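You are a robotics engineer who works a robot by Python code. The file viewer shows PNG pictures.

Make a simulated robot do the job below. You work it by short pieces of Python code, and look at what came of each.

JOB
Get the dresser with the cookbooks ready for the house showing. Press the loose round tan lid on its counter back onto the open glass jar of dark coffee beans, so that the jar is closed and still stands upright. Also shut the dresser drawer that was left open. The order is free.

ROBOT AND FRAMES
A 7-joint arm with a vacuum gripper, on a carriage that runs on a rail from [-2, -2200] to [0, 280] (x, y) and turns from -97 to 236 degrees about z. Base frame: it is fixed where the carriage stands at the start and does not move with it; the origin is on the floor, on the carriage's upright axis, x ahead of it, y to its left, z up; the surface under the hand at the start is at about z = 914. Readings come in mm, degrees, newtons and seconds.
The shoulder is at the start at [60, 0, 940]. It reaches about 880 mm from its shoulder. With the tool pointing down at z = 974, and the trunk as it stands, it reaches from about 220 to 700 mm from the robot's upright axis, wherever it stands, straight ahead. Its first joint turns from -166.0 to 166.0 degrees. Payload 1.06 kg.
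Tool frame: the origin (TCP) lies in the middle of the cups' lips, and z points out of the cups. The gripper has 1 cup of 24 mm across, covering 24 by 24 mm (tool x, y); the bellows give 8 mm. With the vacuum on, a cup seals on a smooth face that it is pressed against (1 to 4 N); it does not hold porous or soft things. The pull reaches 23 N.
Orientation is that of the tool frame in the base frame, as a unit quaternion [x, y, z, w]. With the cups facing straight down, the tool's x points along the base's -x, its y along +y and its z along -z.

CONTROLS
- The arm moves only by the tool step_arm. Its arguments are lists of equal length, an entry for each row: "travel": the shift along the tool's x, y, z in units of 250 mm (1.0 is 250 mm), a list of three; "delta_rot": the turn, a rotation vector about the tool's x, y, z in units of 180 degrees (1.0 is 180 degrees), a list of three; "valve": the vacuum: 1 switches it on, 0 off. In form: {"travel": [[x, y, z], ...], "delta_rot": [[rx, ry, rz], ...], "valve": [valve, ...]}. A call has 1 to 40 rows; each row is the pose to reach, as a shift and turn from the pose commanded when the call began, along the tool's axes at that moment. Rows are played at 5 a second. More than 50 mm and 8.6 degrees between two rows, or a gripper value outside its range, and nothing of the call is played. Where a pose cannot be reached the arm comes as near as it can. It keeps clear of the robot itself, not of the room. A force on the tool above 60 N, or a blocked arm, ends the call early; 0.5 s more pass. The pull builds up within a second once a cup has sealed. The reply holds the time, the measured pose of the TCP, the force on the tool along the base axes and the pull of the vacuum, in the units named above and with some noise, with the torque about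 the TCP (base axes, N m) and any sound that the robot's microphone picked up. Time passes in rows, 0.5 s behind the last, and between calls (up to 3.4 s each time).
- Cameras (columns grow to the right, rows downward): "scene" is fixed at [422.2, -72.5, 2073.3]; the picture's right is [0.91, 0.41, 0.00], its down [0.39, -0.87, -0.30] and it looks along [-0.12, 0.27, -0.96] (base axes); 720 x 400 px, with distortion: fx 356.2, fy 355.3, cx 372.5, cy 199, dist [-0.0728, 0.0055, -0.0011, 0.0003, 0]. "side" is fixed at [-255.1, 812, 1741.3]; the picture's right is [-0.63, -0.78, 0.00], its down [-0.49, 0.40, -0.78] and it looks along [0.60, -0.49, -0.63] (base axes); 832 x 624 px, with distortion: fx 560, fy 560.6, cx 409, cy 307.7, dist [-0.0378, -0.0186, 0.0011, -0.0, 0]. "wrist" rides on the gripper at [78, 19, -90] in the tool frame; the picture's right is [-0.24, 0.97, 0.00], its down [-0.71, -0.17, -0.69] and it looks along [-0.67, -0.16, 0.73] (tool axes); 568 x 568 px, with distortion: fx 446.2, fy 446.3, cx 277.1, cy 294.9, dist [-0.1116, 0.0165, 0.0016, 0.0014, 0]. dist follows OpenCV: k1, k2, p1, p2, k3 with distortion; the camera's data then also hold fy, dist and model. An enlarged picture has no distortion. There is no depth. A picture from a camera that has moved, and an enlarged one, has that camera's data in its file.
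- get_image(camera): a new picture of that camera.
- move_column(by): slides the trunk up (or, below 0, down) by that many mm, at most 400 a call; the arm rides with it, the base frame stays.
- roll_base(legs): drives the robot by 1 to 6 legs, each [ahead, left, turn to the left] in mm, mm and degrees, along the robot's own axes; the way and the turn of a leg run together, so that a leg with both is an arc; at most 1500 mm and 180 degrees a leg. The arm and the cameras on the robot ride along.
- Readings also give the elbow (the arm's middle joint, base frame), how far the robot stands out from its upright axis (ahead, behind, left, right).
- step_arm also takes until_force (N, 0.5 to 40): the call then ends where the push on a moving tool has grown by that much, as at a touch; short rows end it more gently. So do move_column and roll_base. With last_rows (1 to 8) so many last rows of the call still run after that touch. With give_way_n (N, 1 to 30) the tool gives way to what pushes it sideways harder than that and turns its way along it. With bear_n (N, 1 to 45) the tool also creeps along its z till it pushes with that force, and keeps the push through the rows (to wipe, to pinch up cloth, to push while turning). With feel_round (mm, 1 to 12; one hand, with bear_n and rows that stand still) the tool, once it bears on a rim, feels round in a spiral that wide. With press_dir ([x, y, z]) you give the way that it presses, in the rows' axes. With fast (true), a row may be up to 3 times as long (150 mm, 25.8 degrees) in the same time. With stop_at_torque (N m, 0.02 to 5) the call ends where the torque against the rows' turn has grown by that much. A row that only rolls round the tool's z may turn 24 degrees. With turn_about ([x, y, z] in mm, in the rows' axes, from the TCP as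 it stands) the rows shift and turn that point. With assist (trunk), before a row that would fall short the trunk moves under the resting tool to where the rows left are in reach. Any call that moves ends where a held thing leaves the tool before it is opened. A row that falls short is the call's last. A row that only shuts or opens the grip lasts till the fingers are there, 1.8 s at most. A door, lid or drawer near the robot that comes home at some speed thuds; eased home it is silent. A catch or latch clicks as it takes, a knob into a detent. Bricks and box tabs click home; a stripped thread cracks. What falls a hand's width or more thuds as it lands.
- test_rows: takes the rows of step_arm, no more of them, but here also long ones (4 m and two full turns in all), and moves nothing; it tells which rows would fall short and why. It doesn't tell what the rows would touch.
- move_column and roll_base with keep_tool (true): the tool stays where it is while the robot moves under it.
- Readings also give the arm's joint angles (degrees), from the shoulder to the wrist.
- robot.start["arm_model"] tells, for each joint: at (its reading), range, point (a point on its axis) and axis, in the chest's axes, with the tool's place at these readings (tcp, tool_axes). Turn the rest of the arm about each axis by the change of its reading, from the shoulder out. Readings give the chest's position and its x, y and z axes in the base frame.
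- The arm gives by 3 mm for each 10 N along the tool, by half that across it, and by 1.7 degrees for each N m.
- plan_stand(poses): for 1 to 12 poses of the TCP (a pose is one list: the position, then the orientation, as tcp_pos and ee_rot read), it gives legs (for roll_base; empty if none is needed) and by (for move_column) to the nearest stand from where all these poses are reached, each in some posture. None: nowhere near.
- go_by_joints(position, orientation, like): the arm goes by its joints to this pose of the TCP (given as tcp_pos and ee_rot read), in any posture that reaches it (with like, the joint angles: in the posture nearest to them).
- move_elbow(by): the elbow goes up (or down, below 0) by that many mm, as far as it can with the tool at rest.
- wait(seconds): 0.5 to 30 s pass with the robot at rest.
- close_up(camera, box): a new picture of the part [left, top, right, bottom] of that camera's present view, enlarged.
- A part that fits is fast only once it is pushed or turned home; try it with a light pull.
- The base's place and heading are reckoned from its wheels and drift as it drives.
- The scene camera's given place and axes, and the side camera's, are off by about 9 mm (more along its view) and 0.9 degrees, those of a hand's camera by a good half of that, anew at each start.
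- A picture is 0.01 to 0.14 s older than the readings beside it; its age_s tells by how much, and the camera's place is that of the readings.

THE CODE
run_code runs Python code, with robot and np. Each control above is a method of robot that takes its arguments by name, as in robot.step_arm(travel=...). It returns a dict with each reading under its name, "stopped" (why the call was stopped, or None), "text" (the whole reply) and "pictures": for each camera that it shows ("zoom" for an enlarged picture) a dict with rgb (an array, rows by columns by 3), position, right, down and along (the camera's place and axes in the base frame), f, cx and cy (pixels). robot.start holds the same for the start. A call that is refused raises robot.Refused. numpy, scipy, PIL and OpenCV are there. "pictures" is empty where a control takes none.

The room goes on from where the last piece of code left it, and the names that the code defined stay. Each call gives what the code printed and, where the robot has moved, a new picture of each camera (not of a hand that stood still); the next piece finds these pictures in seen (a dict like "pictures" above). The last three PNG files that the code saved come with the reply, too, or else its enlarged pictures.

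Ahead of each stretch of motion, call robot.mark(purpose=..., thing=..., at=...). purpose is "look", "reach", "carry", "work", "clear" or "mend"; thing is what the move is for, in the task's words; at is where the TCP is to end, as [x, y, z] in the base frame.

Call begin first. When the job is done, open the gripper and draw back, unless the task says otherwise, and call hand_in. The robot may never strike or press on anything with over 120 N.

Request:
begin()

```text
The code runs in /workdir/runs/start0.
t: 0.0
tcp_pos: [454.6, 102.5, 1230.9]
ee_rot: [0.0, 1.0, -0.001, -0.001]
force: [0.5, -0.1, 0.9]
ft_torque: [-0.01, 0.0, 0.01]
pull: 0.0
joint angles: [-10.6, 11.8, 5.5, 54.7, -1.2, 113.5, 15.5]
elbow: [161.1, 22.3, 1257.9]
trunk travel left (down, up): [-347.0, 243.0]
robot x, y, heading: [1.0, 0.0, 0.2]
stands out: [503.0, 223.0, 490.0, 2410.0]
chest position: [0.9, -0.9, 938.8]
chest axes: [[1.0, 0.0, 0.0], [0.0, 1.0, 0.0], [0.0, 0.0, 1.0]]
at 0 s; pictures: scene, wrist, side
```

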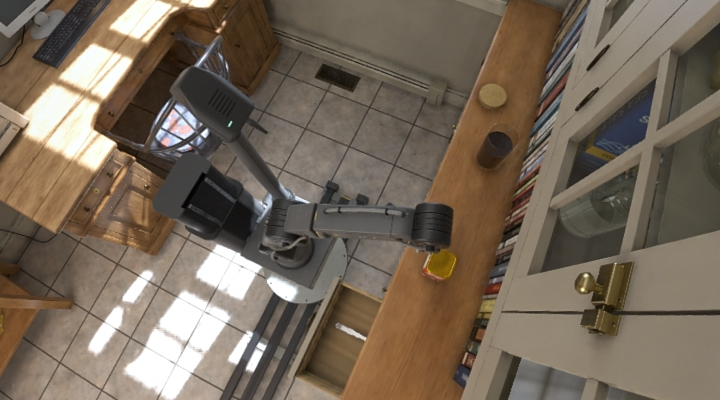

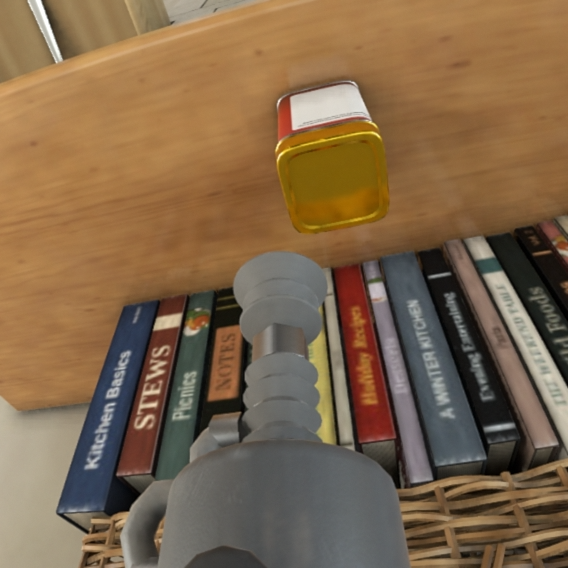

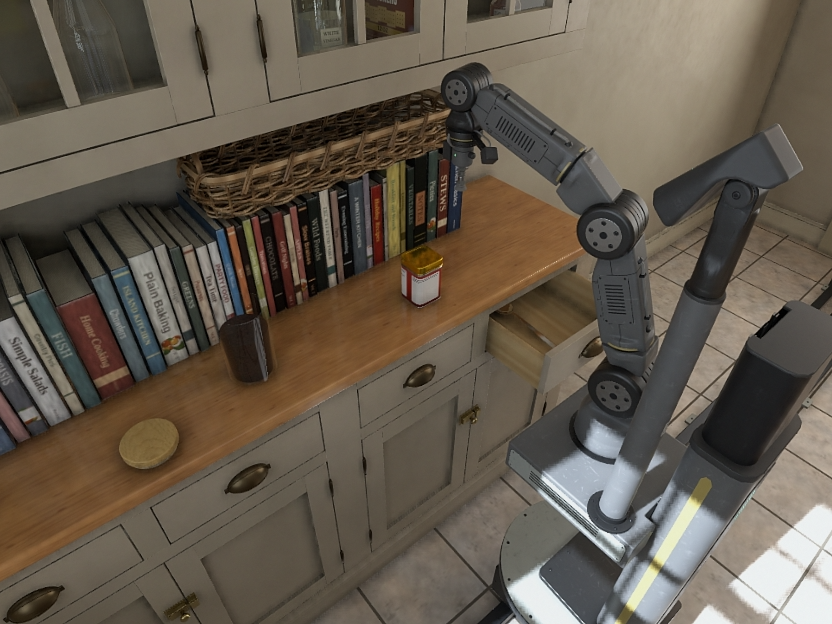

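```python
import numpy as np, cv2
from PIL import Image
print(robot.start.keys())
for k,v in robot.start.items():
    if k not in('pictures',): print(k, v)
for c,p in robot.start['pictures'].items():
    print(c,{k:v for k,v in p.items() if k!='rgb'})
a=robot.close_up(camera='side',box=[90,290,310,490])
b=robot.close_up(camera='scene',box=[440,70,550,185])
c=robot.close_up(camera='side',box=[460,250,660,420])
for r in (a,b,c):
    print({k:(v if k!='rgb' else v.shape) for k,v in r['pictures']['zoom'].items()})
```

```text
dict_keys(['stopped', 'text', 't', 'tcp_pos', 'ee_rot', 'force', 'ft_torque', 'pull', 'joint angles', 'elbow', 'trunk travel left (down, up)', 'robot x, y, heading', 'stands out', 'chest position', 'chest axes', 'pictures', 'arm_model'])
stopped None
text t: 0.0
tcp_pos: [454.6, 102.5, 1230.9]
ee_rot: [0.0, 1.0, -0.001, -0.001]
force: [0.5, -0.1, 0.9]
ft_torque: [-0.01, 0.0, 0.01]
pull: 0.0
joint angles: [-10.6, 11.8, 5.5, 54.7, -1.2, 113.5, 15.5]
elbow: [161.1, 22.3, 1257.9]
trunk travel left (down, up): [-347.0, 243.0]
robot x, y, heading: [1.0, 0.0, 0.2]
stands out: [503.0, 223.0, 490.0, 2410.0]
chest position: [0.9, -0.9, 938.8]
chest axes: [[1.0, 0.0, 0.0], [0.0, 1.0, 0.0], [0.0, 0.0, 1.0]]
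t 0.0
tcp_pos [454.6, 102.5, 1230.9]
ee_rot [0.0, 1.0, -0.001, -0.001]
force [0.5, -0.1, 0.9]
ft_torque [-0.01, 0.0, 0.01]
pull 0.0
joint angles [-10.6, 11.8, 5.5, 54.7, -1.2, 113.5, 15.5]
elbow [161.1, 22.3, 1257.9]
trunk travel left (down, up) [-347.0, 243.0]
robot x, y, heading [1.0, 0.0, 0.2]
stands out [503.0, 223.0, 490.0, 2410.0]
chest position [0.9, -0.9, 938.8]
chest axes [[1.0, 0.0, 0.0], [0.0, 1.0, 0.0], [0.0, 0.0, 1.0]]
arm_model {'at': [-10.55, 11.82, 5.51, 54.73, -1.23, 113.49, 15.46], 'range': [[-164.0, 164.0], [-84.0, 118.0], [-147.0, 147.0], [2.0, 147.0], [-164.0, 164.0], [-115.0, 115.0], [-172.0, 172.0]], 'point': [[60.0, 0.0, -163.7], [60.0, 0.0, 0.0], [80.0, 3.7, 97.3], [161.5, 22.5, 316.8], [245.9, 45.0, 395.0], [454.8, 102.8, 489.3], [454.8, 102.8, 419.3]], 'axis': [[0.0, 0.0, -1.0], [-0.1831, 0.9831, 0.0], [0.2014, 0.0375, 0.9788], [-0.2747, 0.9613, 0.0197], [0.8839, 0.2445, 0.3986], [-0.2666, 0.9638, 0.0], [0.0, 0.0, -1.0]], 'slides': [False, False, False, False, False, False, False], 'tcp': [454.8, 102.8, 291.3], 'tool_axes': [[-1.0, 0.0, 0.0], [0.0, 1.0, 0.0], [0.0, 0.0, -1.0]]}
scene {'position': array([ 422.2,  -72.5, 2073.3]), 'right': array([0.9116, 0.411 , 0.    ]), 'down': array([ 0.3927, -0.8709, -0.2955]), 'along': array([-0.1215,  0.2694, -0.9553]), 'f': 356.2, 'cx': 372.5, 'cy': 199.0, 'fy': 355.3, 'dist': array([-0.0728,  0.0055, -0.0011,  0.0003,  0.    ]), 'model': 'radial', 'age_s': 0.125}
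wrist {'position': array([ 376.8,  122.2, 1319.9]), 'right': array([ 2.366e-01,  9.716e-01, -2.000e-04]), 'down': array([ 0.7079, -0.1723,  0.6849]), 'along': array([ 0.6655, -0.1621, -0.7286]), 'f': 446.2, 'cx': 277.1, 'cy': 294.9, 'fy': 446.3, 'dist': array([-0.1116,  0.0165,  0.0016,  0.0014,  0.    ]), 'model': 'radial', 'age_s': 0.099}
side {'position': array([-255.1,  812. , 1741.3]), 'right': array([-0.6305, -0.7762,  0.    ]), 'down': array([-0.4893,  0.3975, -0.7763]), 'along': array([ 0.6025, -0.4895, -0.6304]), 'f': 560.0, 'cx': 409.0, 'cy': 307.7, 'fy': 560.6, 'dist': array([-0.0378, -0.0186,  0.0011, -0.    ,  0.    ]), 'model': 'radial', 'age_s': 0.097}
{'position': array([-255.1,  812. , 1741.3]), 'right': array([-0.6305, -0.7762,  0.    ]), 'down': array([-0.4893,  0.3975, -0.7763]), 'along': array([ 0.6025, -0.4895, -0.6304]), 'f': 1724.7, 'cx': 1069.7, 'cy': 55.7, 'age_s': 0.097, 'rgb': (627, 832, 3)}
{'position': array([ 422.2,  -72.5, 2073.3]), 'right': array([0.9116, 0.411 , 0.    ]), 'down': array([ 0.3927, -0.8709, -0.2955]), 'along': array([-0.1215,  0.2694, -0.9553]), 'f': 1195.9, 'cx': -59.9, 'cy': 445.6, 'age_s': 0.125, 'rgb': (399, 720, 3)}
{'position': array([-255.1,  812. , 1741.3]), 'right': array([-0.6305, -0.7762,  0.    ]), 'down': array([-0.4893,  0.3975, -0.7763]), 'along': array([ 0.6025, -0.4895, -0.6304]), 'f': 2048.5, 'cx': -141.1, 'cy': 213.2, 'age_s': 0.097, 'rgb': (627, 832, 3)}
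at 0 s; pictures: 002_zoom.png, 003_zoom.png, 004_zoom.png
```

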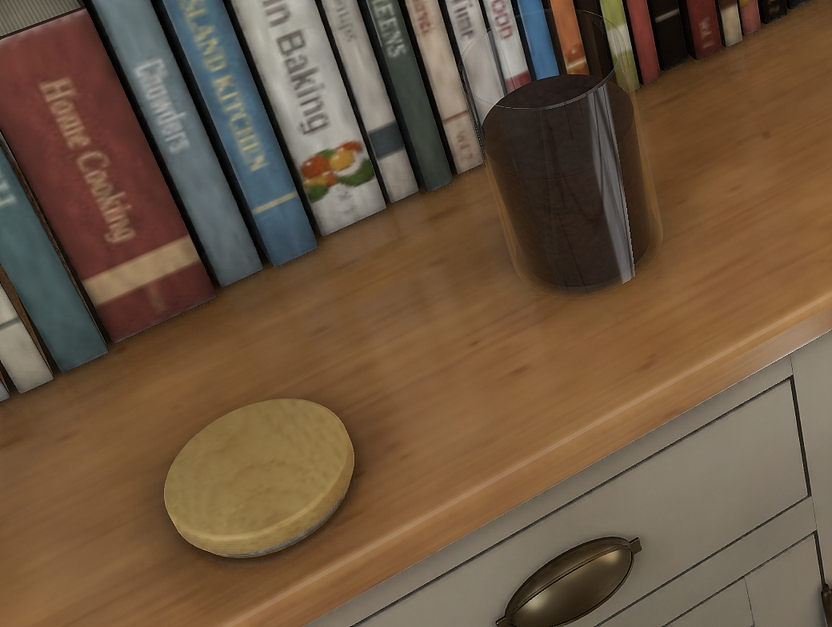

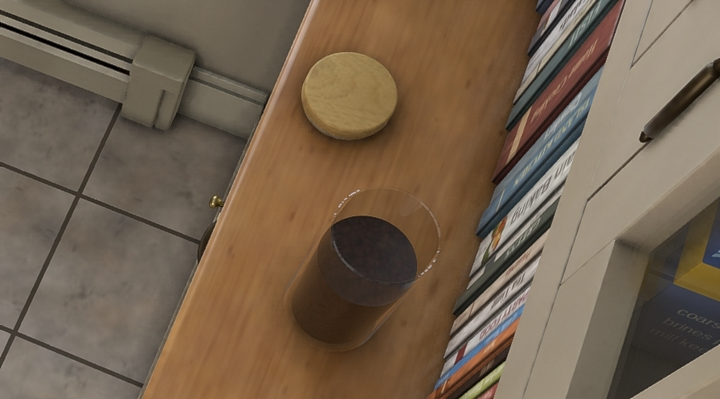

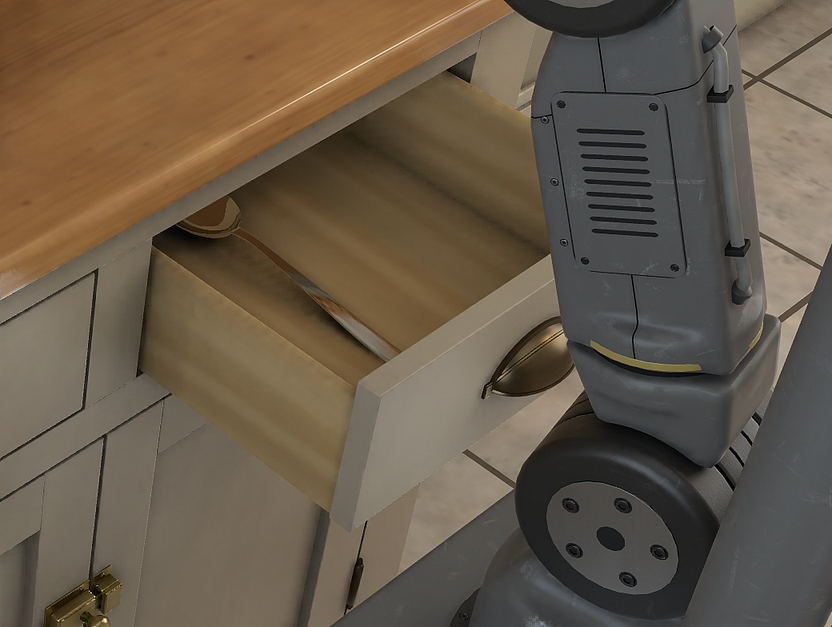

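```python
Z={}
def zoom(name,cam,box):
    r=robot.close_up(camera=cam,box=box); Z[name]=r['pictures']['zoom']; 
    print(name,{k:(v if k!='rgb' else v.shape) for k,v in Z[name].items() if k in('f','cx','cy','rgb')})
    return Z[name]
Z['a']=a['pictures']['zoom'];Z['b']=b['pictures']['zoom'];Z['c']=c['pictures']['zoom']
def Rm(p):
    R=np.array([p['right'],p['down'],p['along']],float)
    u,s,vt=np.linalg.svd(R); return u@vt
def ray(p,u,v):
    K=np.array([[p['f'],0,p['cx']],[0,p.get('fy',p['f']),p['cy']],[0,0,1]])
    d=p.get('dist',None)
    if d is None: x=np.array([(u-p['cx'])/K[0,0],(v-p['cy'])/K[1,1]])
    else: x=cv2.undistortPointsIter(np.array([[[u,v]]],float),K,np.array(d,float),None,None,(3,100,1e-10))[0,0]
    r=Rm(p).T@np.array([x[0],x[1],1]); return np.array(p['position'],float),r/np.linalg.norm(r)
def proj(p,X):
    X=np.atleast_2d(np.array(X,float)); c=(X-p['position'])@Rm(p).T
    K=np.array([[p['f'],0,p['cx']],[0,p.get('fy',p['f']),p['cy']],[0,0,1]])
    d=p.get('dist',np.zeros(5))
    return cv2.projectPoints(c,np.zeros(3),np.zeros(3),K,np.array(d,float))[0][:,0]
def onplane(p,u,v,z,ax=2):
    o,r=ray(p,u,v); return o+r*(z-o[ax])/r[ax]
def tri(*obs):
    A=np.zeros((3,3));b=np.zeros(3);L=[]
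    for p,u,v in obs:
        o,r=ray(p,u,v);M=np.eye(3)-np.outer(r,r);A+=M;b+=M@o;L.append((M,o))
    X=np.linalg.solve(A,b); return X.round(1),[round(float(np.linalg.norm(M@(X-o))),1) for M,o in L]
zoom('sj','side',[180,280,320,390]);zoom('cj','scene',[460,115,540,180]);zoom('sl','side',[85,395,220,490])
```

```text
sj {'f': 3174.8, 'cx': 1322.5, 'cy': 158.3, 'rgb': (627, 832, 3)}
cj {'f': 2127.9, 'cx': -412.7, 'cy': 512.3, 'rgb': (399, 720, 3)}
sl {'f': 3310.5, 'cx': 1955.3, 'cy': -493.9, 'rgb': (627, 832, 3)}
at 0 s; pictures: 005_zoom.png, 006_zoom.png, 007_zoom.png
```

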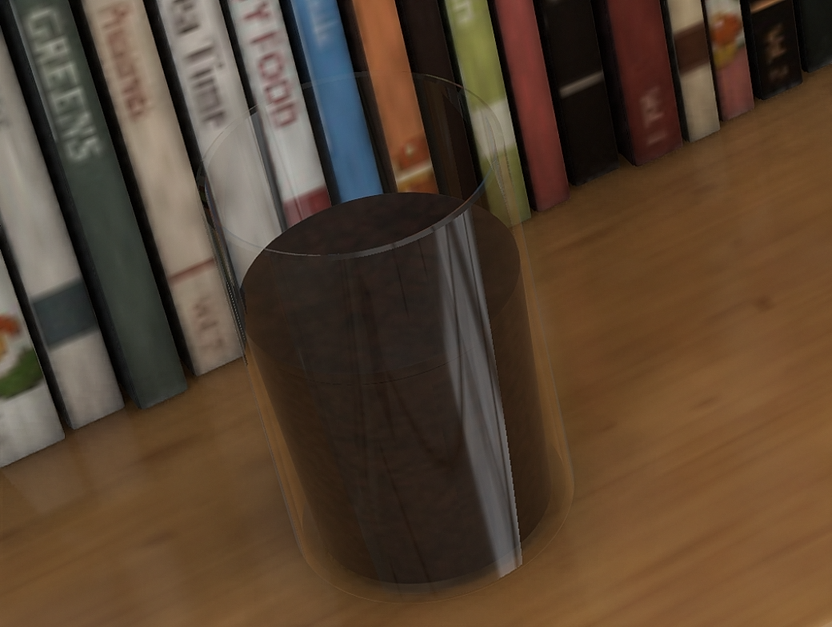

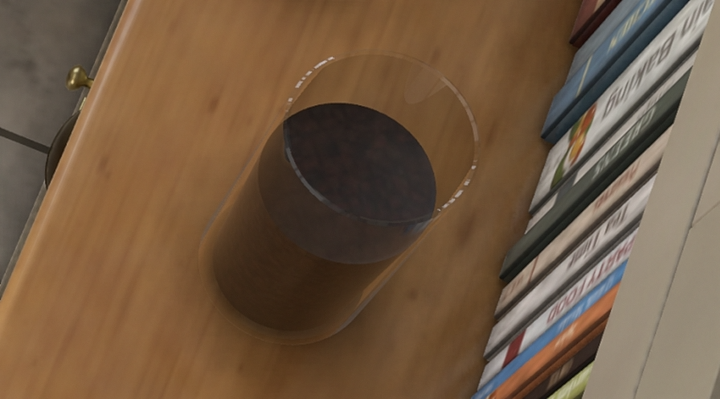

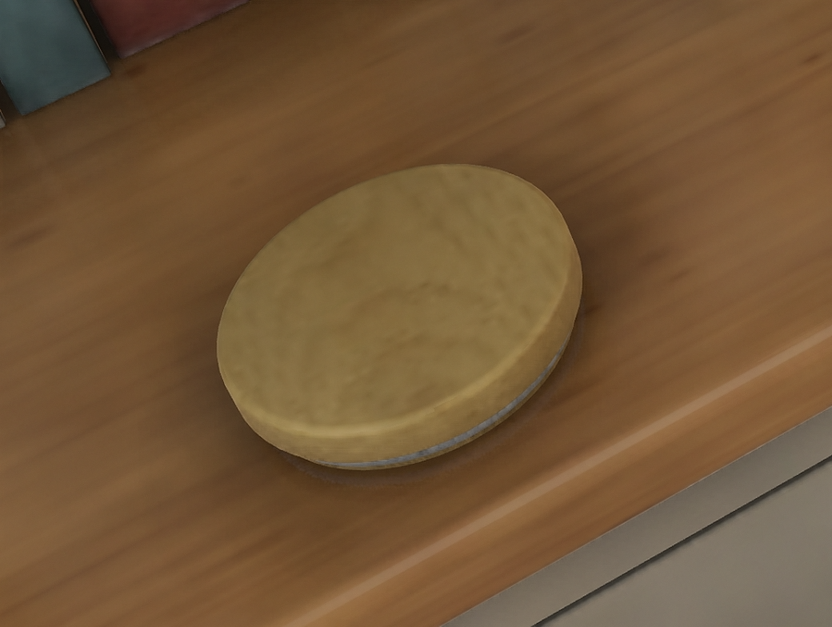

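```python
zoom('cl','scene',[460,65,530,128]);zoom('cd','scene',[280,270,400,400])
from scipy.optimize import least_squares
def fitc(p,pts,z):
    P=np.array([onplane(p,u,v,z) for u,v in pts])[:,:2]
    r=least_squares(lambda q:np.linalg.norm(P-q[:2],axis=1)-q[2],[*P.mean(0),45]); return r.x.round(1),r.fun.std().round(2)
rim_s=[(199,182),(212,143),(255,104),(310,80),(380,71),(440,79),(480,99),(501,140),(488,181),(465,209),(430,230),(380,249),(325,257),(270,251),(225,230)]
rim_c=[(320,65),(298,88),(283,130),(292,163),(320,197),(360,217),(400,224),(440,210),(468,183),(478,150),(467,105),(440,75),(400,55),(360,52)]
for z in (1020,1040,1050,1060,1070,1080):
    print(z,fitc(Z['sj'],rim_s,z),fitc(Z['cj'],rim_c,z))
print('lid',tri((Z['a'],258,468),(Z['b'],350,91)))
S=robot.start['pictures']
print('can',tri((S['side'],422,260),(S['scene'],441,265),(S['wrist'],333,180)))
```

```text
cl {'f': 2155.3, 'cx': -395.0, 'cy': 831.8, 'rgb': (399, 720, 3)}
cd {'f': 1038.9, 'cx': 458.0, 'cy': -208.5, 'rgb': (399, 720, 3)}
1020 (array([654.1, 524.2,  53.3]), np.float64(0.6)) (array([596.2, 600.2,  52.4]), np.float64(0.54))
1040 (array([628.9, 532.1,  51.8]), np.float64(0.59)) (array([592.9, 587.4,  51.4]), np.float64(0.53))
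1050 (array([616.3, 536.1,  51. ]), np.float64(0.58)) (array([591.2, 581. ,  50.9]), np.float64(0.52))
1060 (array([603.7, 540.1,  50.3]), np.float64(0.57)) (array([589.5, 574.6,  50.4]), np.float64(0.52))
1070 (array([591.1, 544.1,  49.6]), np.float64(0.56)) (array([587.9, 568.2,  49.9]), np.float64(0.51))
1080 (array([578.5, 548.1,  48.8]), np.float64(0.55)) (array([586.2, 561.9,  49.4]), np.float64(0.51))
lid (array([514.5, 788. , 946.7]), [7.2, 7.2])
can (array([ 551.6,  121.7, 1017.7]), [3.0, 4.4, 4.6])
at 0 s; pictures: 008_zoom.png, 009_zoom.png
```

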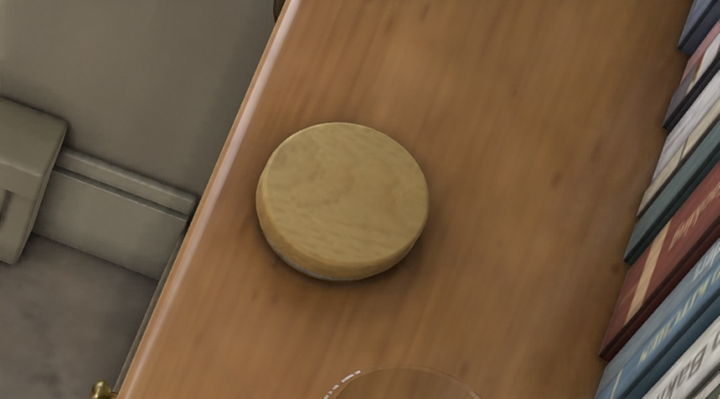

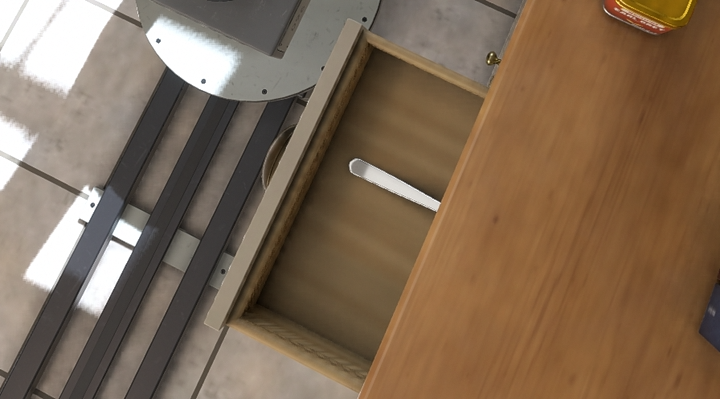

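```python
zoom('st','side',[390,50,540,210]);zoom('ct','scene',[390,190,480,290]);zoom('scan','side',[370,215,510,320])
print(robot.plan_stand(poses=[[515,790,935,0,1,0,0],[515,790,1120,0,1,0,0],[588,555,1080,0,1,0,0],[588,555,1200,0,1,0,0]]))
print('drawer top corner', tri((Z['c'],379,395),(Z['cd'],348,18)), tri((Z['c'],358,381),(Z['cd'],363,24)))
```

```text
st {'f': 2153.1, 'cx': 197.7, 'cy': 1003.1, 'rgb': (627, 832, 3)}
ct {'f': 1399.4, 'cx': 111.8, 'cy': 35.5, 'rgb': (399, 720, 3)}
scan {'f': 3320.7, 'cx': 231.4, 'cy': 552.5, 'rgb': (627, 832, 3)}
{'stopped': None, 'text': 'legs: None\nby: None', 'legs': None, 'by': None, 'pictures': {}}
drawer top corner (array([261.2, -29.3, 837.5]), [0.7, 0.7]) (array([279.1, -28.9, 836.7]), [1.8, 1.8])
at 0 s; pictures: scene, wrist, side, 010_zoom.png, 011_zoom.png, 012_zoom.png
```

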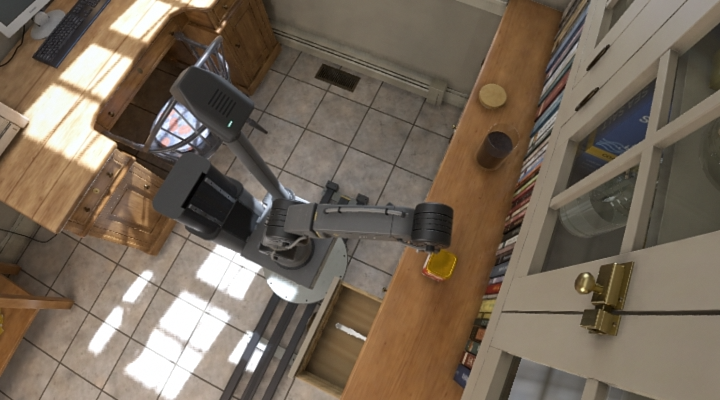

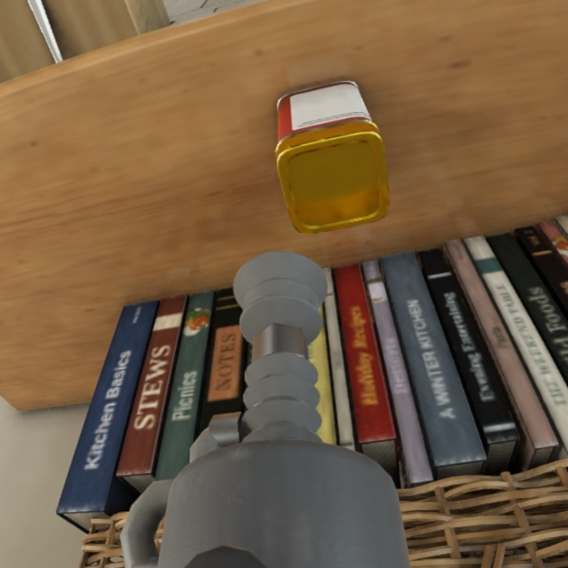

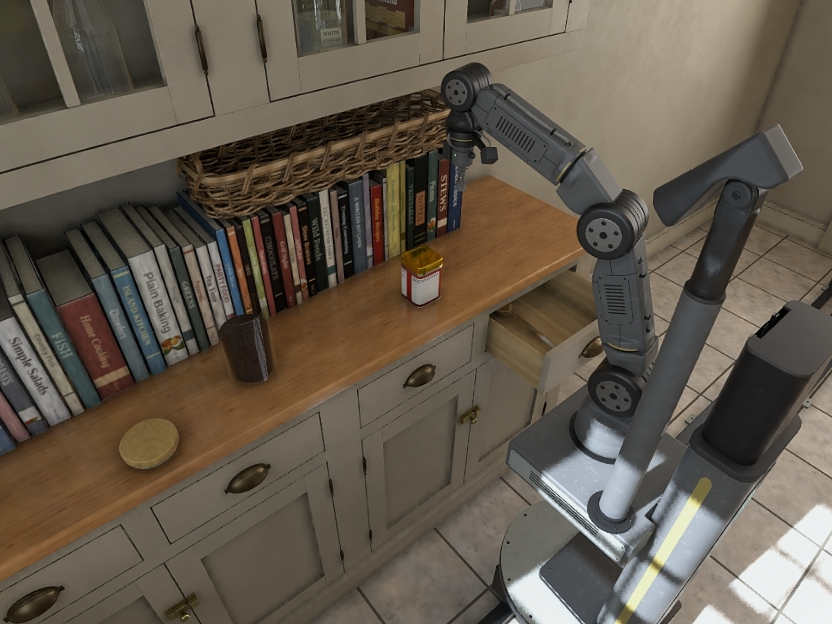

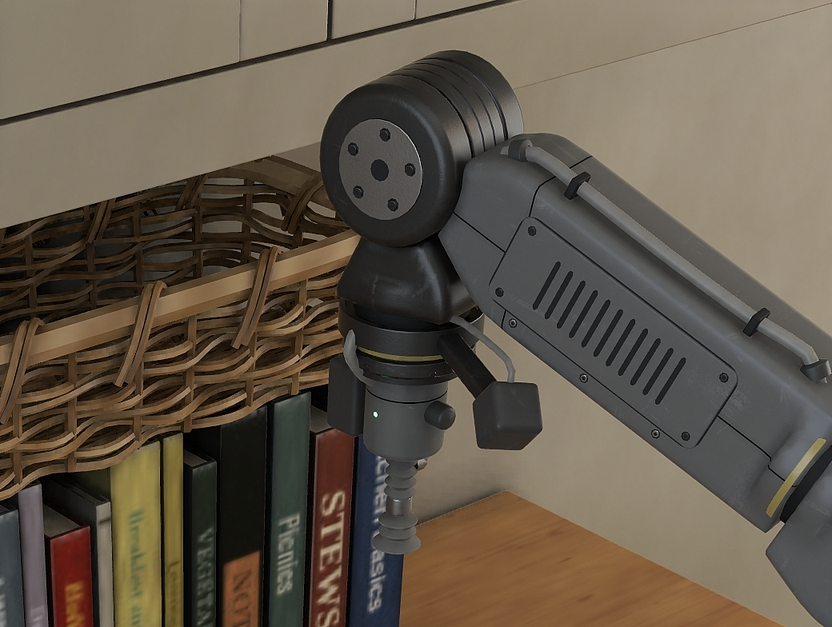

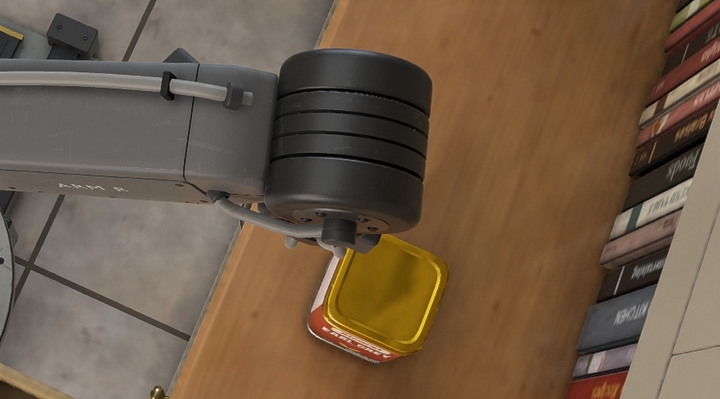

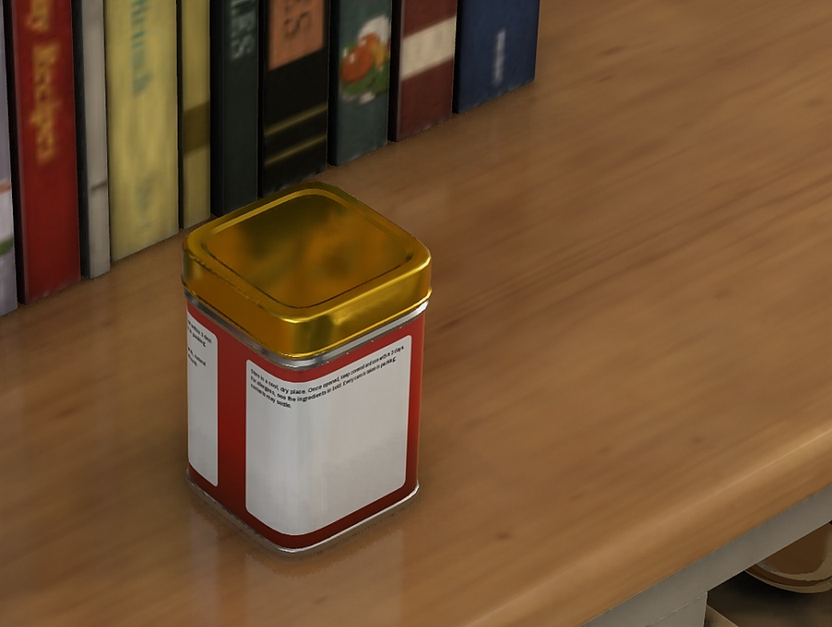

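```python
from scipy.spatial.transform import Rotation as Rot
print(proj(Z['st'],robot.start['tcp_pos']), 'seen ~ (397,545)')
print(proj(Z['ct'],[454.8,102.8,1428.5]), 'seen ~ (350,140)')
print(proj(S['wrist'],robot.start['tcp_pos']))
def qdown(yaw): return list((Rot.from_euler('z',yaw,degrees=True)*Rot.from_quat([0,1,0,0])).as_quat())
for P in ([515,790,935],[505,780,935],[495,770,935],[515,790,1000],[515,790,1120],[588,555,1080],[588,555,1200]):
    print(P, robot.plan_stand(poses=[P+qdown(0)])['text'].replace('\n',' '),'|', robot.plan_stand(poses=[P+qdown(40)])['text'].replace('\n',' '))
AM=robot.start['arm_model']
p=np.array(AM['point']);print(np.linalg.norm(p[3]-p[1]),np.linalg.norm(p[5]-p[3]))
```

```text
[[400.32482109 545.53723953]] seen ~ (397,545)
[[327.84563386 143.08356429]] seen ~ (350,140)
[[274.41294342 285.63215397]]
[515, 790, 935] legs: None by: None | legs: None by: None
[505, 780, 935] legs: None by: None | legs: None by: None
[495, 770, 935] legs: [[0.3, 277.7, 0.0], [0.0, 0.0, 15.0]] by: 200.0 | legs: [[0.3, 277.7, 0.0], [0.0, 0.0, 15.0]] by: 200.0
[515, 790, 1000] legs: None by: None | legs: None by: None
[515, 790, 1120] legs: None by: None | legs: None by: None
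[588, 555, 1080] legs: [[0.3, 277.7, 0.0]] by: 200.0 | legs: [[0.3, 277.7, 0.0]] by: 200.0
[588, 555, 1200] legs: [[0.3, 277.7, 0.0], [0.0, 0.0, 15.0]] by: 200.0 | legs: [[0.3, 277.7, 0.0], [0.0, 0.0, 15.0]] by: 200.0
333.4227646697208 349.6129717273088
at 0 s; pictures: scene, wrist, side
```

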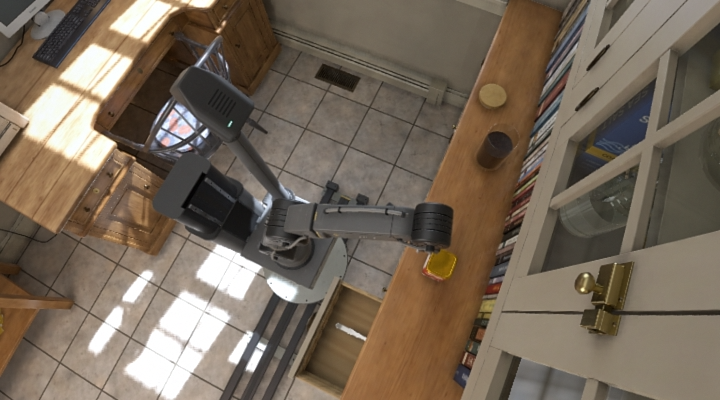

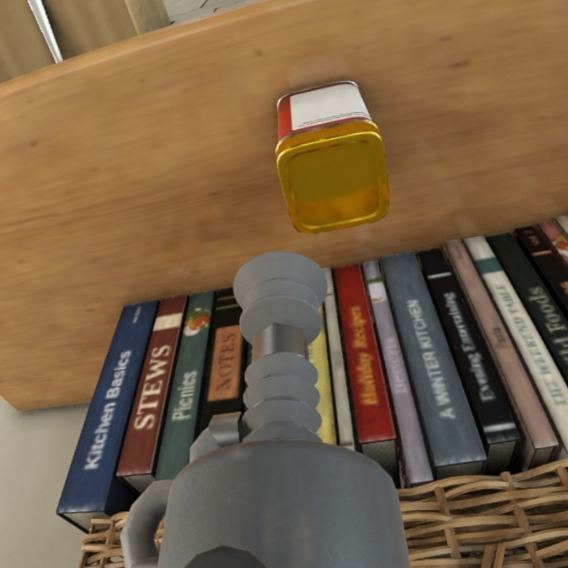

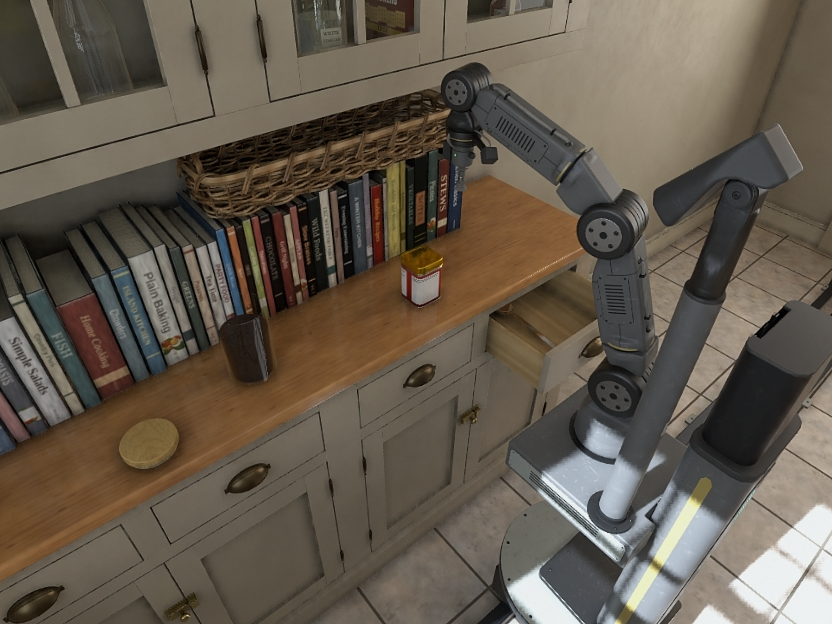

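```python
def corr(p,d):
    q=dict(p); Rr=Rot.from_rotvec(np.radians(d[3:])).as_matrix()
    q['position']=np.array(p['position'])+d[:3]
    for k in('right','down','along'): q[k]=Rr@np.array(p[k])
    return q
lid_s=[(218,340),(232,285),(270,236),(320,199),(385,172),(450,163),(510,173),(555,202),(573,250),(556,310),(510,362),(450,400),(380,425),(320,432),(265,420),(228,386)]
lid_c=[(262,185),(272,153),(298,131),(335,122),(375,130),(410,154),(428,190),(421,228),(395,254),(350,266),(305,254),(272,223)]
pts=[ # (side obs, scene obs, wrist obs)
 ((Z['scan'],307,250),(Z['ct'],387,290),(S['wrist'],333,181)),
 ((Z['c'],379,395),(Z['cd'],348,18),None),
 ((Z['c'],358,381),(Z['cd'],363,24),None),
 ((Z['scan'],533,82),None,(S['wrist'],124,306)),
]
edge_s=[(Z['c'],0,301),(Z['c'],514,11),(Z['a'],340,627),(Z['a'],832,330)]
def res(x,show=False):
    ds,dc,dw=x[:6],x[6:12],x[12:18]; jar=x[18:22]; lid=x[22:26]; P=x[26:].reshape(-1,3)
    r=[ds[:3]/7,ds[3:]/.6,dc[:3]/7,dc[3:]/.6,dw[:3]/3.5,dw[3:]/.35]
    for p,d,pp,c in((Z['sj'],ds,rim_s,jar),(Z['cj'],dc,rim_c,jar),(Z['sl'],ds,lid_s,lid),(Z['cl'],dc,lid_c,lid)):
        q=corr(p,d); W=np.array([onplane(q,u,v,c[2]) for u,v in pp]); r.append((np.linalg.norm(W[:,:2]-c[:2],axis=1)-c[3])/1.5)
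    for X,ob in zip(P,pts):
        for o,d in zip(ob,(ds,dc,dw)):
            if o: r.append((proj(corr(o[0],d),X)[0]-o[1:])/o[0]['f']/0.0015)
    r.append([(P[3,2]-914)/2])
    r.append((proj(corr(Z['st'],ds),[454.7,102.6,1230.7])[0]-[397,545])/2)
    r.append((proj(corr(Z['ct'],dc),[454.8,102.8,1428.5])[0]-[350,142])/4)
    r.append((proj(corr(S['wrist'],dw),[454.8,102.8,1230])[0]-[280,288])/3)
    return np.concatenate([np.ravel(i) for i in r])
x0=np.r_[np.zeros(18),588,555,1072,50,515,790,940,50,551,121,1017,261,-29,837,279,-29,837,720,-250,914]
s=least_squares(res,x0);x=s.x
np.set_printoptions(suppress=True,precision=2,linewidth=150)
print(x[:6],x[6:12],x[12:18],'\njar',x[18:22],'lid',x[22:26],'\n',x[26:].reshape(-1,3),s.cost)
print(np.sqrt(np.diag(np.linalg.inv(s.jac.T@s.jac)))[18:26])
DS,DC=x[:6].copy(),x[6:12].copy()
# reach test
p0=np.array(robot.start['tcp_pos']);R0=Rot.from_quat([0,1,0,0])
for d in (650,665,672,678,682):
    T=np.array([60+d,0,742.]);mid=np.array([600,0,800.])
    print(d,robot.test_rows(travel=[list(R0.inv().apply(mid-p0)/250),list(R0.inv().apply(T-p0)/250)],delta_rot=[[0,0,0]]*2,valve=[0,0])['text'])
```

```text
[-5.42  4.63  4.93 -0.34  0.46  0.21] [ -2.94   1.16 -11.76  -0.2    0.4    0.41] [-0.07 -0.84 -1.71 -0.02 -0.15 -0.22] 
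jar [ 569.55  551.67 1079.15   48.66] lid [501.74 785.82 941.21  49.19] 
 [[ 541.98  122.21 1028.68]
 [ 252.43  -32.97  839.32]
 [ 270.31  -32.32  838.62]
 [ 718.73 -167.77  913.95]] 7.841672565294759
[3.71 2.5  3.19 0.4  5.27 3.75 5.14 0.43]
650 every row is in reach
665 every row is in reach
672 every row is in reach
678 every row is in reach
682 every row is in reach
at 0 s; pictures: scene, wrist, side
```

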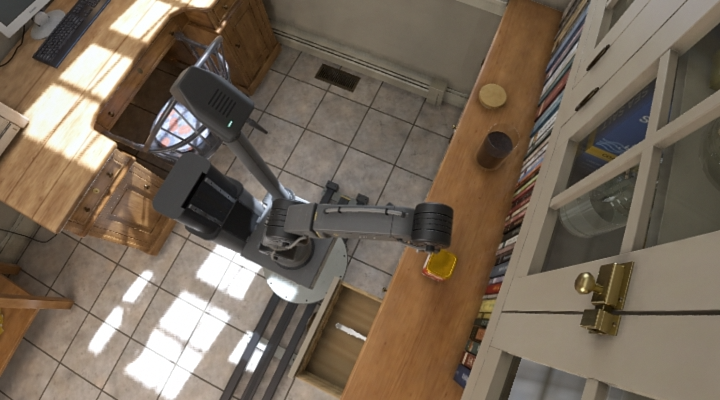

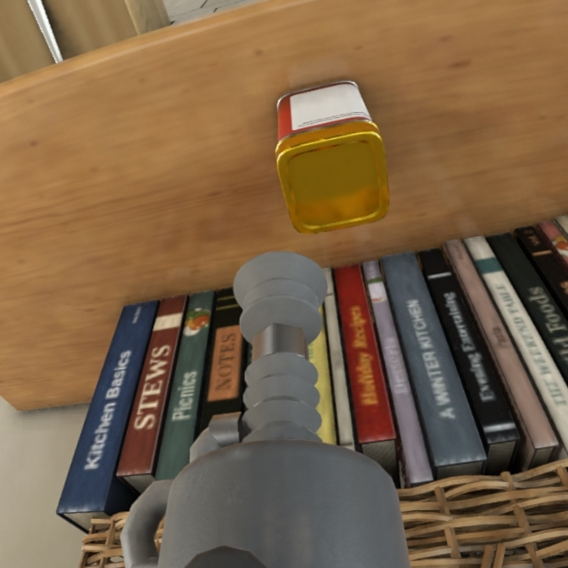

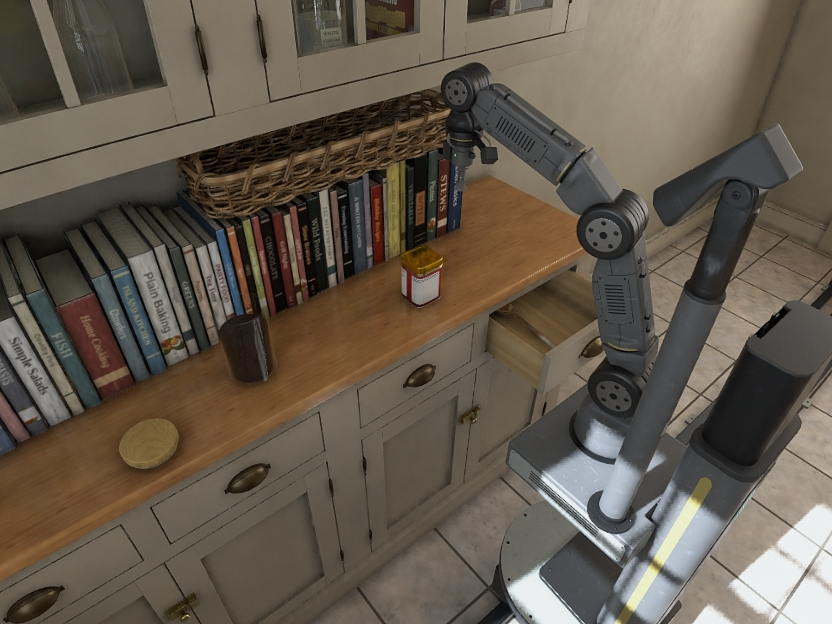

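```python
sS,sC=corr(S['side'],DS),corr(S['scene'],DC)
zc,zcd=corr(Z['c'],DS),corr(Z['cd'],DC)
print('drawer front top corners',onplane(zcd,348,18,839),onplane(zcd,205,322,839))
print('drawer front bottom',onplane(zc,352,533,252,0), 'top',onplane(zc,379,395,252,0))
print('handle end',onplane(zc,484,392,252,0),'handle top',onplane(zc,555,318,252,0), onplane(zcd,263,180,790),onplane(zcd,270,155,790),onplane(zcd,294,126,790))
print('opening corner',onplane(zc,152,238,-31,1),onplane(zc,137,377,-31,1))
print('counter edge',onplane(zcd,358,399,908),onplane(zcd,525,0,908),onplane(sC,505,5,908))
print('chair',[onplane(sC,220,38,z) for z in(700,900,1000)],[onplane(sC,150,150,z) for z in(700,900)],[onplane(sC,228,80,z) for z in(700,900)])
print('head',tri((sS,735,165),(sC,215,100)),'col top',tri((sS,795,330),(sC,180,182)))
print('cab handle',tri((sS,202,50),(sC,598,57)),tri((sS,262,38),(sC,587,98)))
for X in(680,700,720): print('cab lower edge',onplane(sS,0,207,X,0),onplane(sS,180,157,X,0),onplane(sS,430,88,X,0),onplane(sC,466,399,X,0),onplane(sC,590,0,X,0))
```

```text
drawer front top corners [251.51 -33.54 839.  ] [ 254.56 -381.65  839.  ]
drawer front bottom [252.   -36.98 707.74] top [252.   -30.02 841.61]
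handle end [ 252.   -160.    765.84] handle top [ 252.   -228.73  795.76] [ 237.34 -236.43  790.  ] [ 232.   -208.99  790.  ] [ 242.58 -168.96  790.  ]
opening corner [453.6  -31.   837.95] [450.65 -31.   707.24]
counter edge [ 434.06 -361.14  908.  ] [428.48  62.41 908.  ] [ 412.22 1260.82  908.  ]
chair [array([-776.86,  741.28,  700.  ]), array([-601.16,  621.92,  900.  ]), array([-513.31,  562.23, 1000.  ])] [array([-737.91,  107.42,  700.  ]), array([-567.93,   81.16,  900.  ])] [array([-607.26,  550.9 ,  700.  ]), array([-456.47,  459.5 ,  900.  ])]
head (array([ -29.4,  146.6, 1472.9]), [5.4, 5.4]) col top (array([-156. ,   -1. , 1226.2]), [5.3, 5.3])
cab handle (array([ 613.6,  505.7, 1523.8]), [1.6, 1.6]) (array([ 614.2,  406.2, 1524.9]), [1.2, 1.2])
cab lower edge [ 680.    834.77 1345.8 ] [ 680.    555.98 1343.56] [ 680.     -5.64 1348.95] [ 680.   -166.74 1211.11] [ 680.   1166.41 1130.41]
cab lower edge [ 700.    835.16 1337.29] [ 700.    550.44 1335.  ] [ 700.    -23.12 1340.5 ] [ 700.   -174.06 1145.88] [ 700.   1261.35 1058.99]
cab lower edge [ 720.    835.55 1328.78] [ 720.    544.9  1326.44] [ 720.    -40.61 1332.05] [ 720.   -181.38 1080.65] [ 720.   1356.29  987.56]
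at 0 s; pictures: none, as the robot has not moved
```

```python
robot.mark(purpose='reach',thing='round tan lid',at=[502,786,941])
r=robot.roll_base(legs=[[0.3,277.7,0],[0,0,28]]);print(r['text'])
if not r['stopped']:
    r=robot.move_column(by=215,keep_tool=True);print(r['text'])
```

```text
t: 3.4
tcp_pos: [353.7, 582.6, 1231.7]
ee_rot: [-0.243, 0.97, -0.001, 0.0]
force: [0.8, 0.5, -0.3]
ft_torque: [-0.01, 0.03, 0.04]
pull: 0.0
joint angles: [-10.6, 11.8, 5.5, 54.7, -1.2, 113.5, 15.5]
elbow: [134.1, 372.9, 1254.6]
trunk travel left (down, up): [-347.0, 243.0]
robot x, y, heading: [2.1, 276.4, 28.1]
stands out: [503.0, 1377.0, 245.0, 2426.0]
chest position: [-0.5, 276.3, 939.4]
chest axes: [[0.8817, 0.4718, 0.0], [-0.4718, 0.8817, 0.0], [0.0, 0.0, 1.0]]
t: 7.1
tcp_pos: [353.3, 583.3, 1230.6]
ee_rot: [-0.243, 0.97, -0.001, 0.0]
force: [-0.6, -0.4, -0.9]
ft_torque: [0.0, -0.03, -0.02]
pull: 0.1
joint angles: [-8.8, 4.5, 6.2, 100.5, -0.5, 75.0, 15.1]
elbow: [103.7, 345.5, 1482.7]
trunk travel left (down, up): [-562.0, 28.0]
robot x, y, heading: [2.1, 276.4, 28.1]
stands out: [501.0, 1378.0, 245.0, 2425.0]
chest position: [-0.9, 277.0, 1155.3]
chest axes: [[0.8816, 0.4721, 0.0], [-0.4721, 0.8816, 0.0], [0.0, 0.0, 1.0]]
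at 7 s; pictures: scene, wrist, side
```

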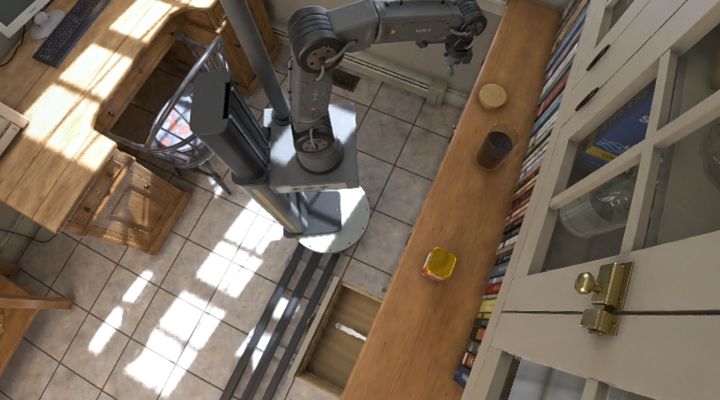

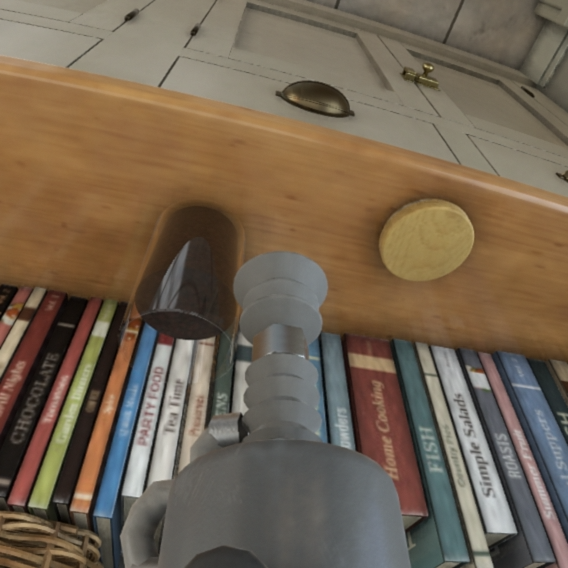

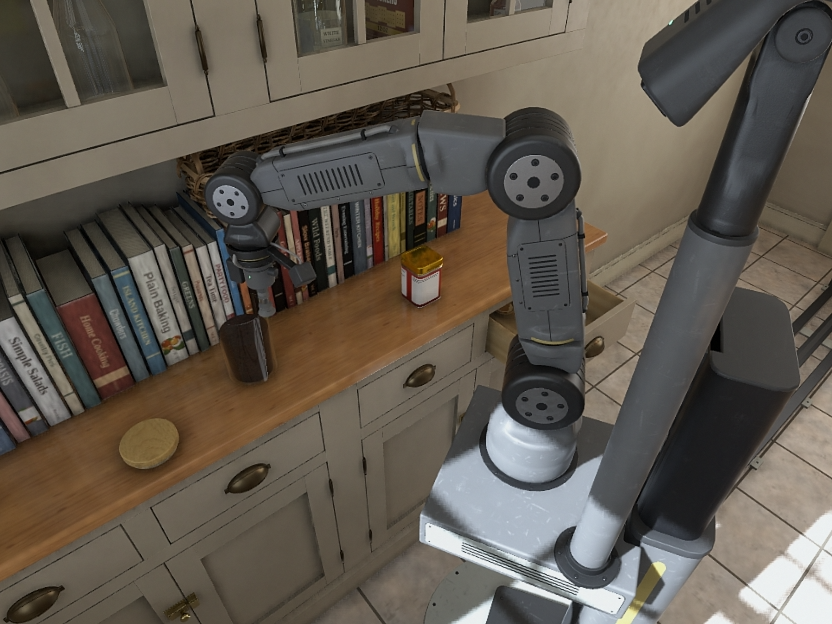

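```python
r1=r; W1=seen['wrist']
zoom('w1j','wrist',[80,190,290,400]);zoom('w1l','wrist',[366,180,486,300]);zoom('w1cup','wrist',[220,230,340,350])
print({k:v for k,v in Z['w1j'].items() if k!='rgb'})
print({k:v for k,v in Z['w1l'].items() if k!='rgb'})
print({k:v for k,v in Z['w1cup'].items() if k!='rgb'})
```

```text
w1j {'f': 1170.6, 'cx': 533.8, 'cy': 284.4, 'rgb': (568, 568, 3)}
w1l {'f': 2006.0, 'cx': -401.3, 'cy': 539.7, 'rgb': (568, 568, 3)}
w1cup {'f': 2101.7, 'cx': 270.3, 'cy': 307.3, 'rgb': (568, 568, 3)}
{'position': array([ 274.8,  563.4, 1319.4]), 'right': array([-0.25,  0.97, -0.  ]), 'down': array([0.71, 0.18, 0.69]), 'along': array([ 0.66,  0.17, -0.73]), 'f': 1170.6, 'cx': 533.8, 'cy': 284.4, 'age_s': 0.129}
{'position': array([ 274.8,  563.4, 1319.4]), 'right': array([-0.25,  0.97, -0.  ]), 'down': array([0.71, 0.18, 0.69]), 'along': array([ 0.66,  0.17, -0.73]), 'f': 2006.0, 'cx': -401.3, 'cy': 539.7, 'age_s': 0.129}
{'position': array([ 274.8,  563.4, 1319.4]), 'right': array([-0.25,  0.97, -0.  ]), 'down': array([0.71, 0.18, 0.69]), 'along': array([ 0.66,  0.17, -0.73]), 'f': 2101.7, 'cx': 270.3, 'cy': 307.3, 'age_s': 0.129}
at 7 s; pictures: 039_zoom.png, 040_zoom.png, 041_zoom.png
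```

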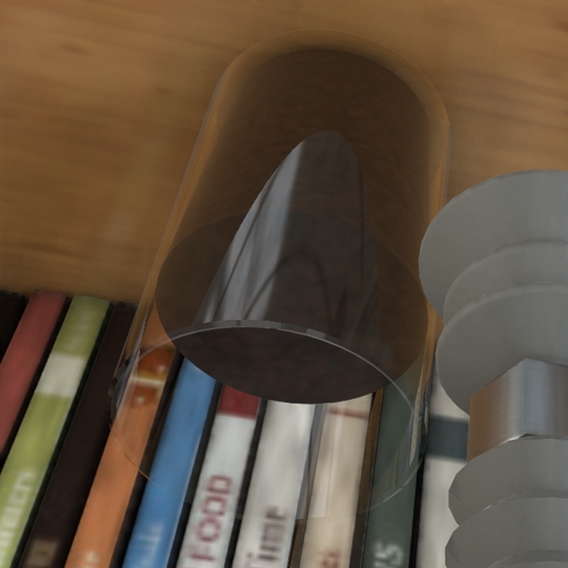

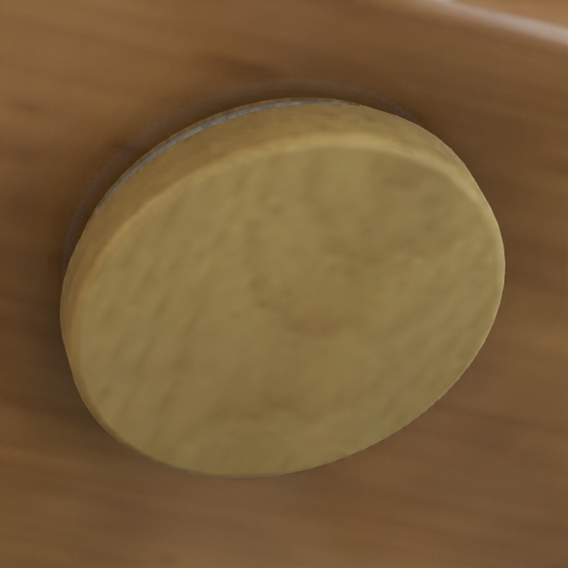

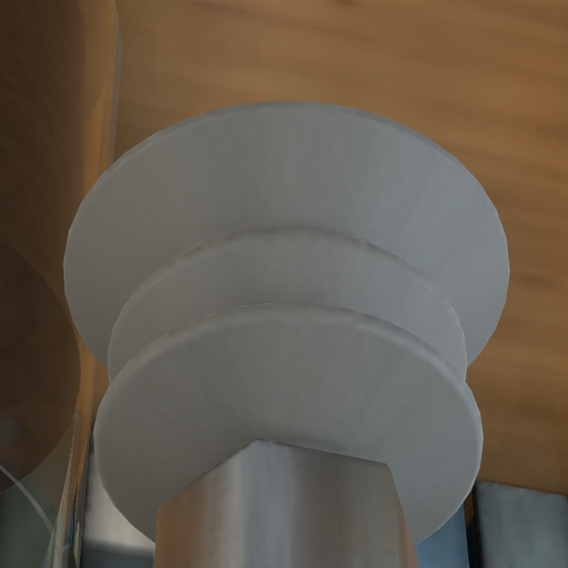

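```python
zoom('s1t','side',[195,250,335,355]);zoom('c1t','scene',[400,25,520,92]);zoom('s1d','side',[520,270,660,380])
print(proj(corr(Z['s1t'],DS),r1['tcp_pos']),proj(corr(Z['c1t'],DC),r1['tcp_pos']))
```

```text
s1t {'f': 3294.2, 'cx': 1267.3, 'cy': 344.9, 'rgb': (627, 832, 3)}
c1t {'f': 1982.1, 'cx': -139.8, 'cy': 999.2, 'rgb': (399, 720, 3)}
s1d {'f': 3169.8, 'cx': -615.5, 'cy': 215.5, 'rgb': (627, 832, 3)}
[[417.54 357.57]] [[306.83 288.95]]
at 7 s; pictures: 042_zoom.png, 043_zoom.png, 044_zoom.png
```

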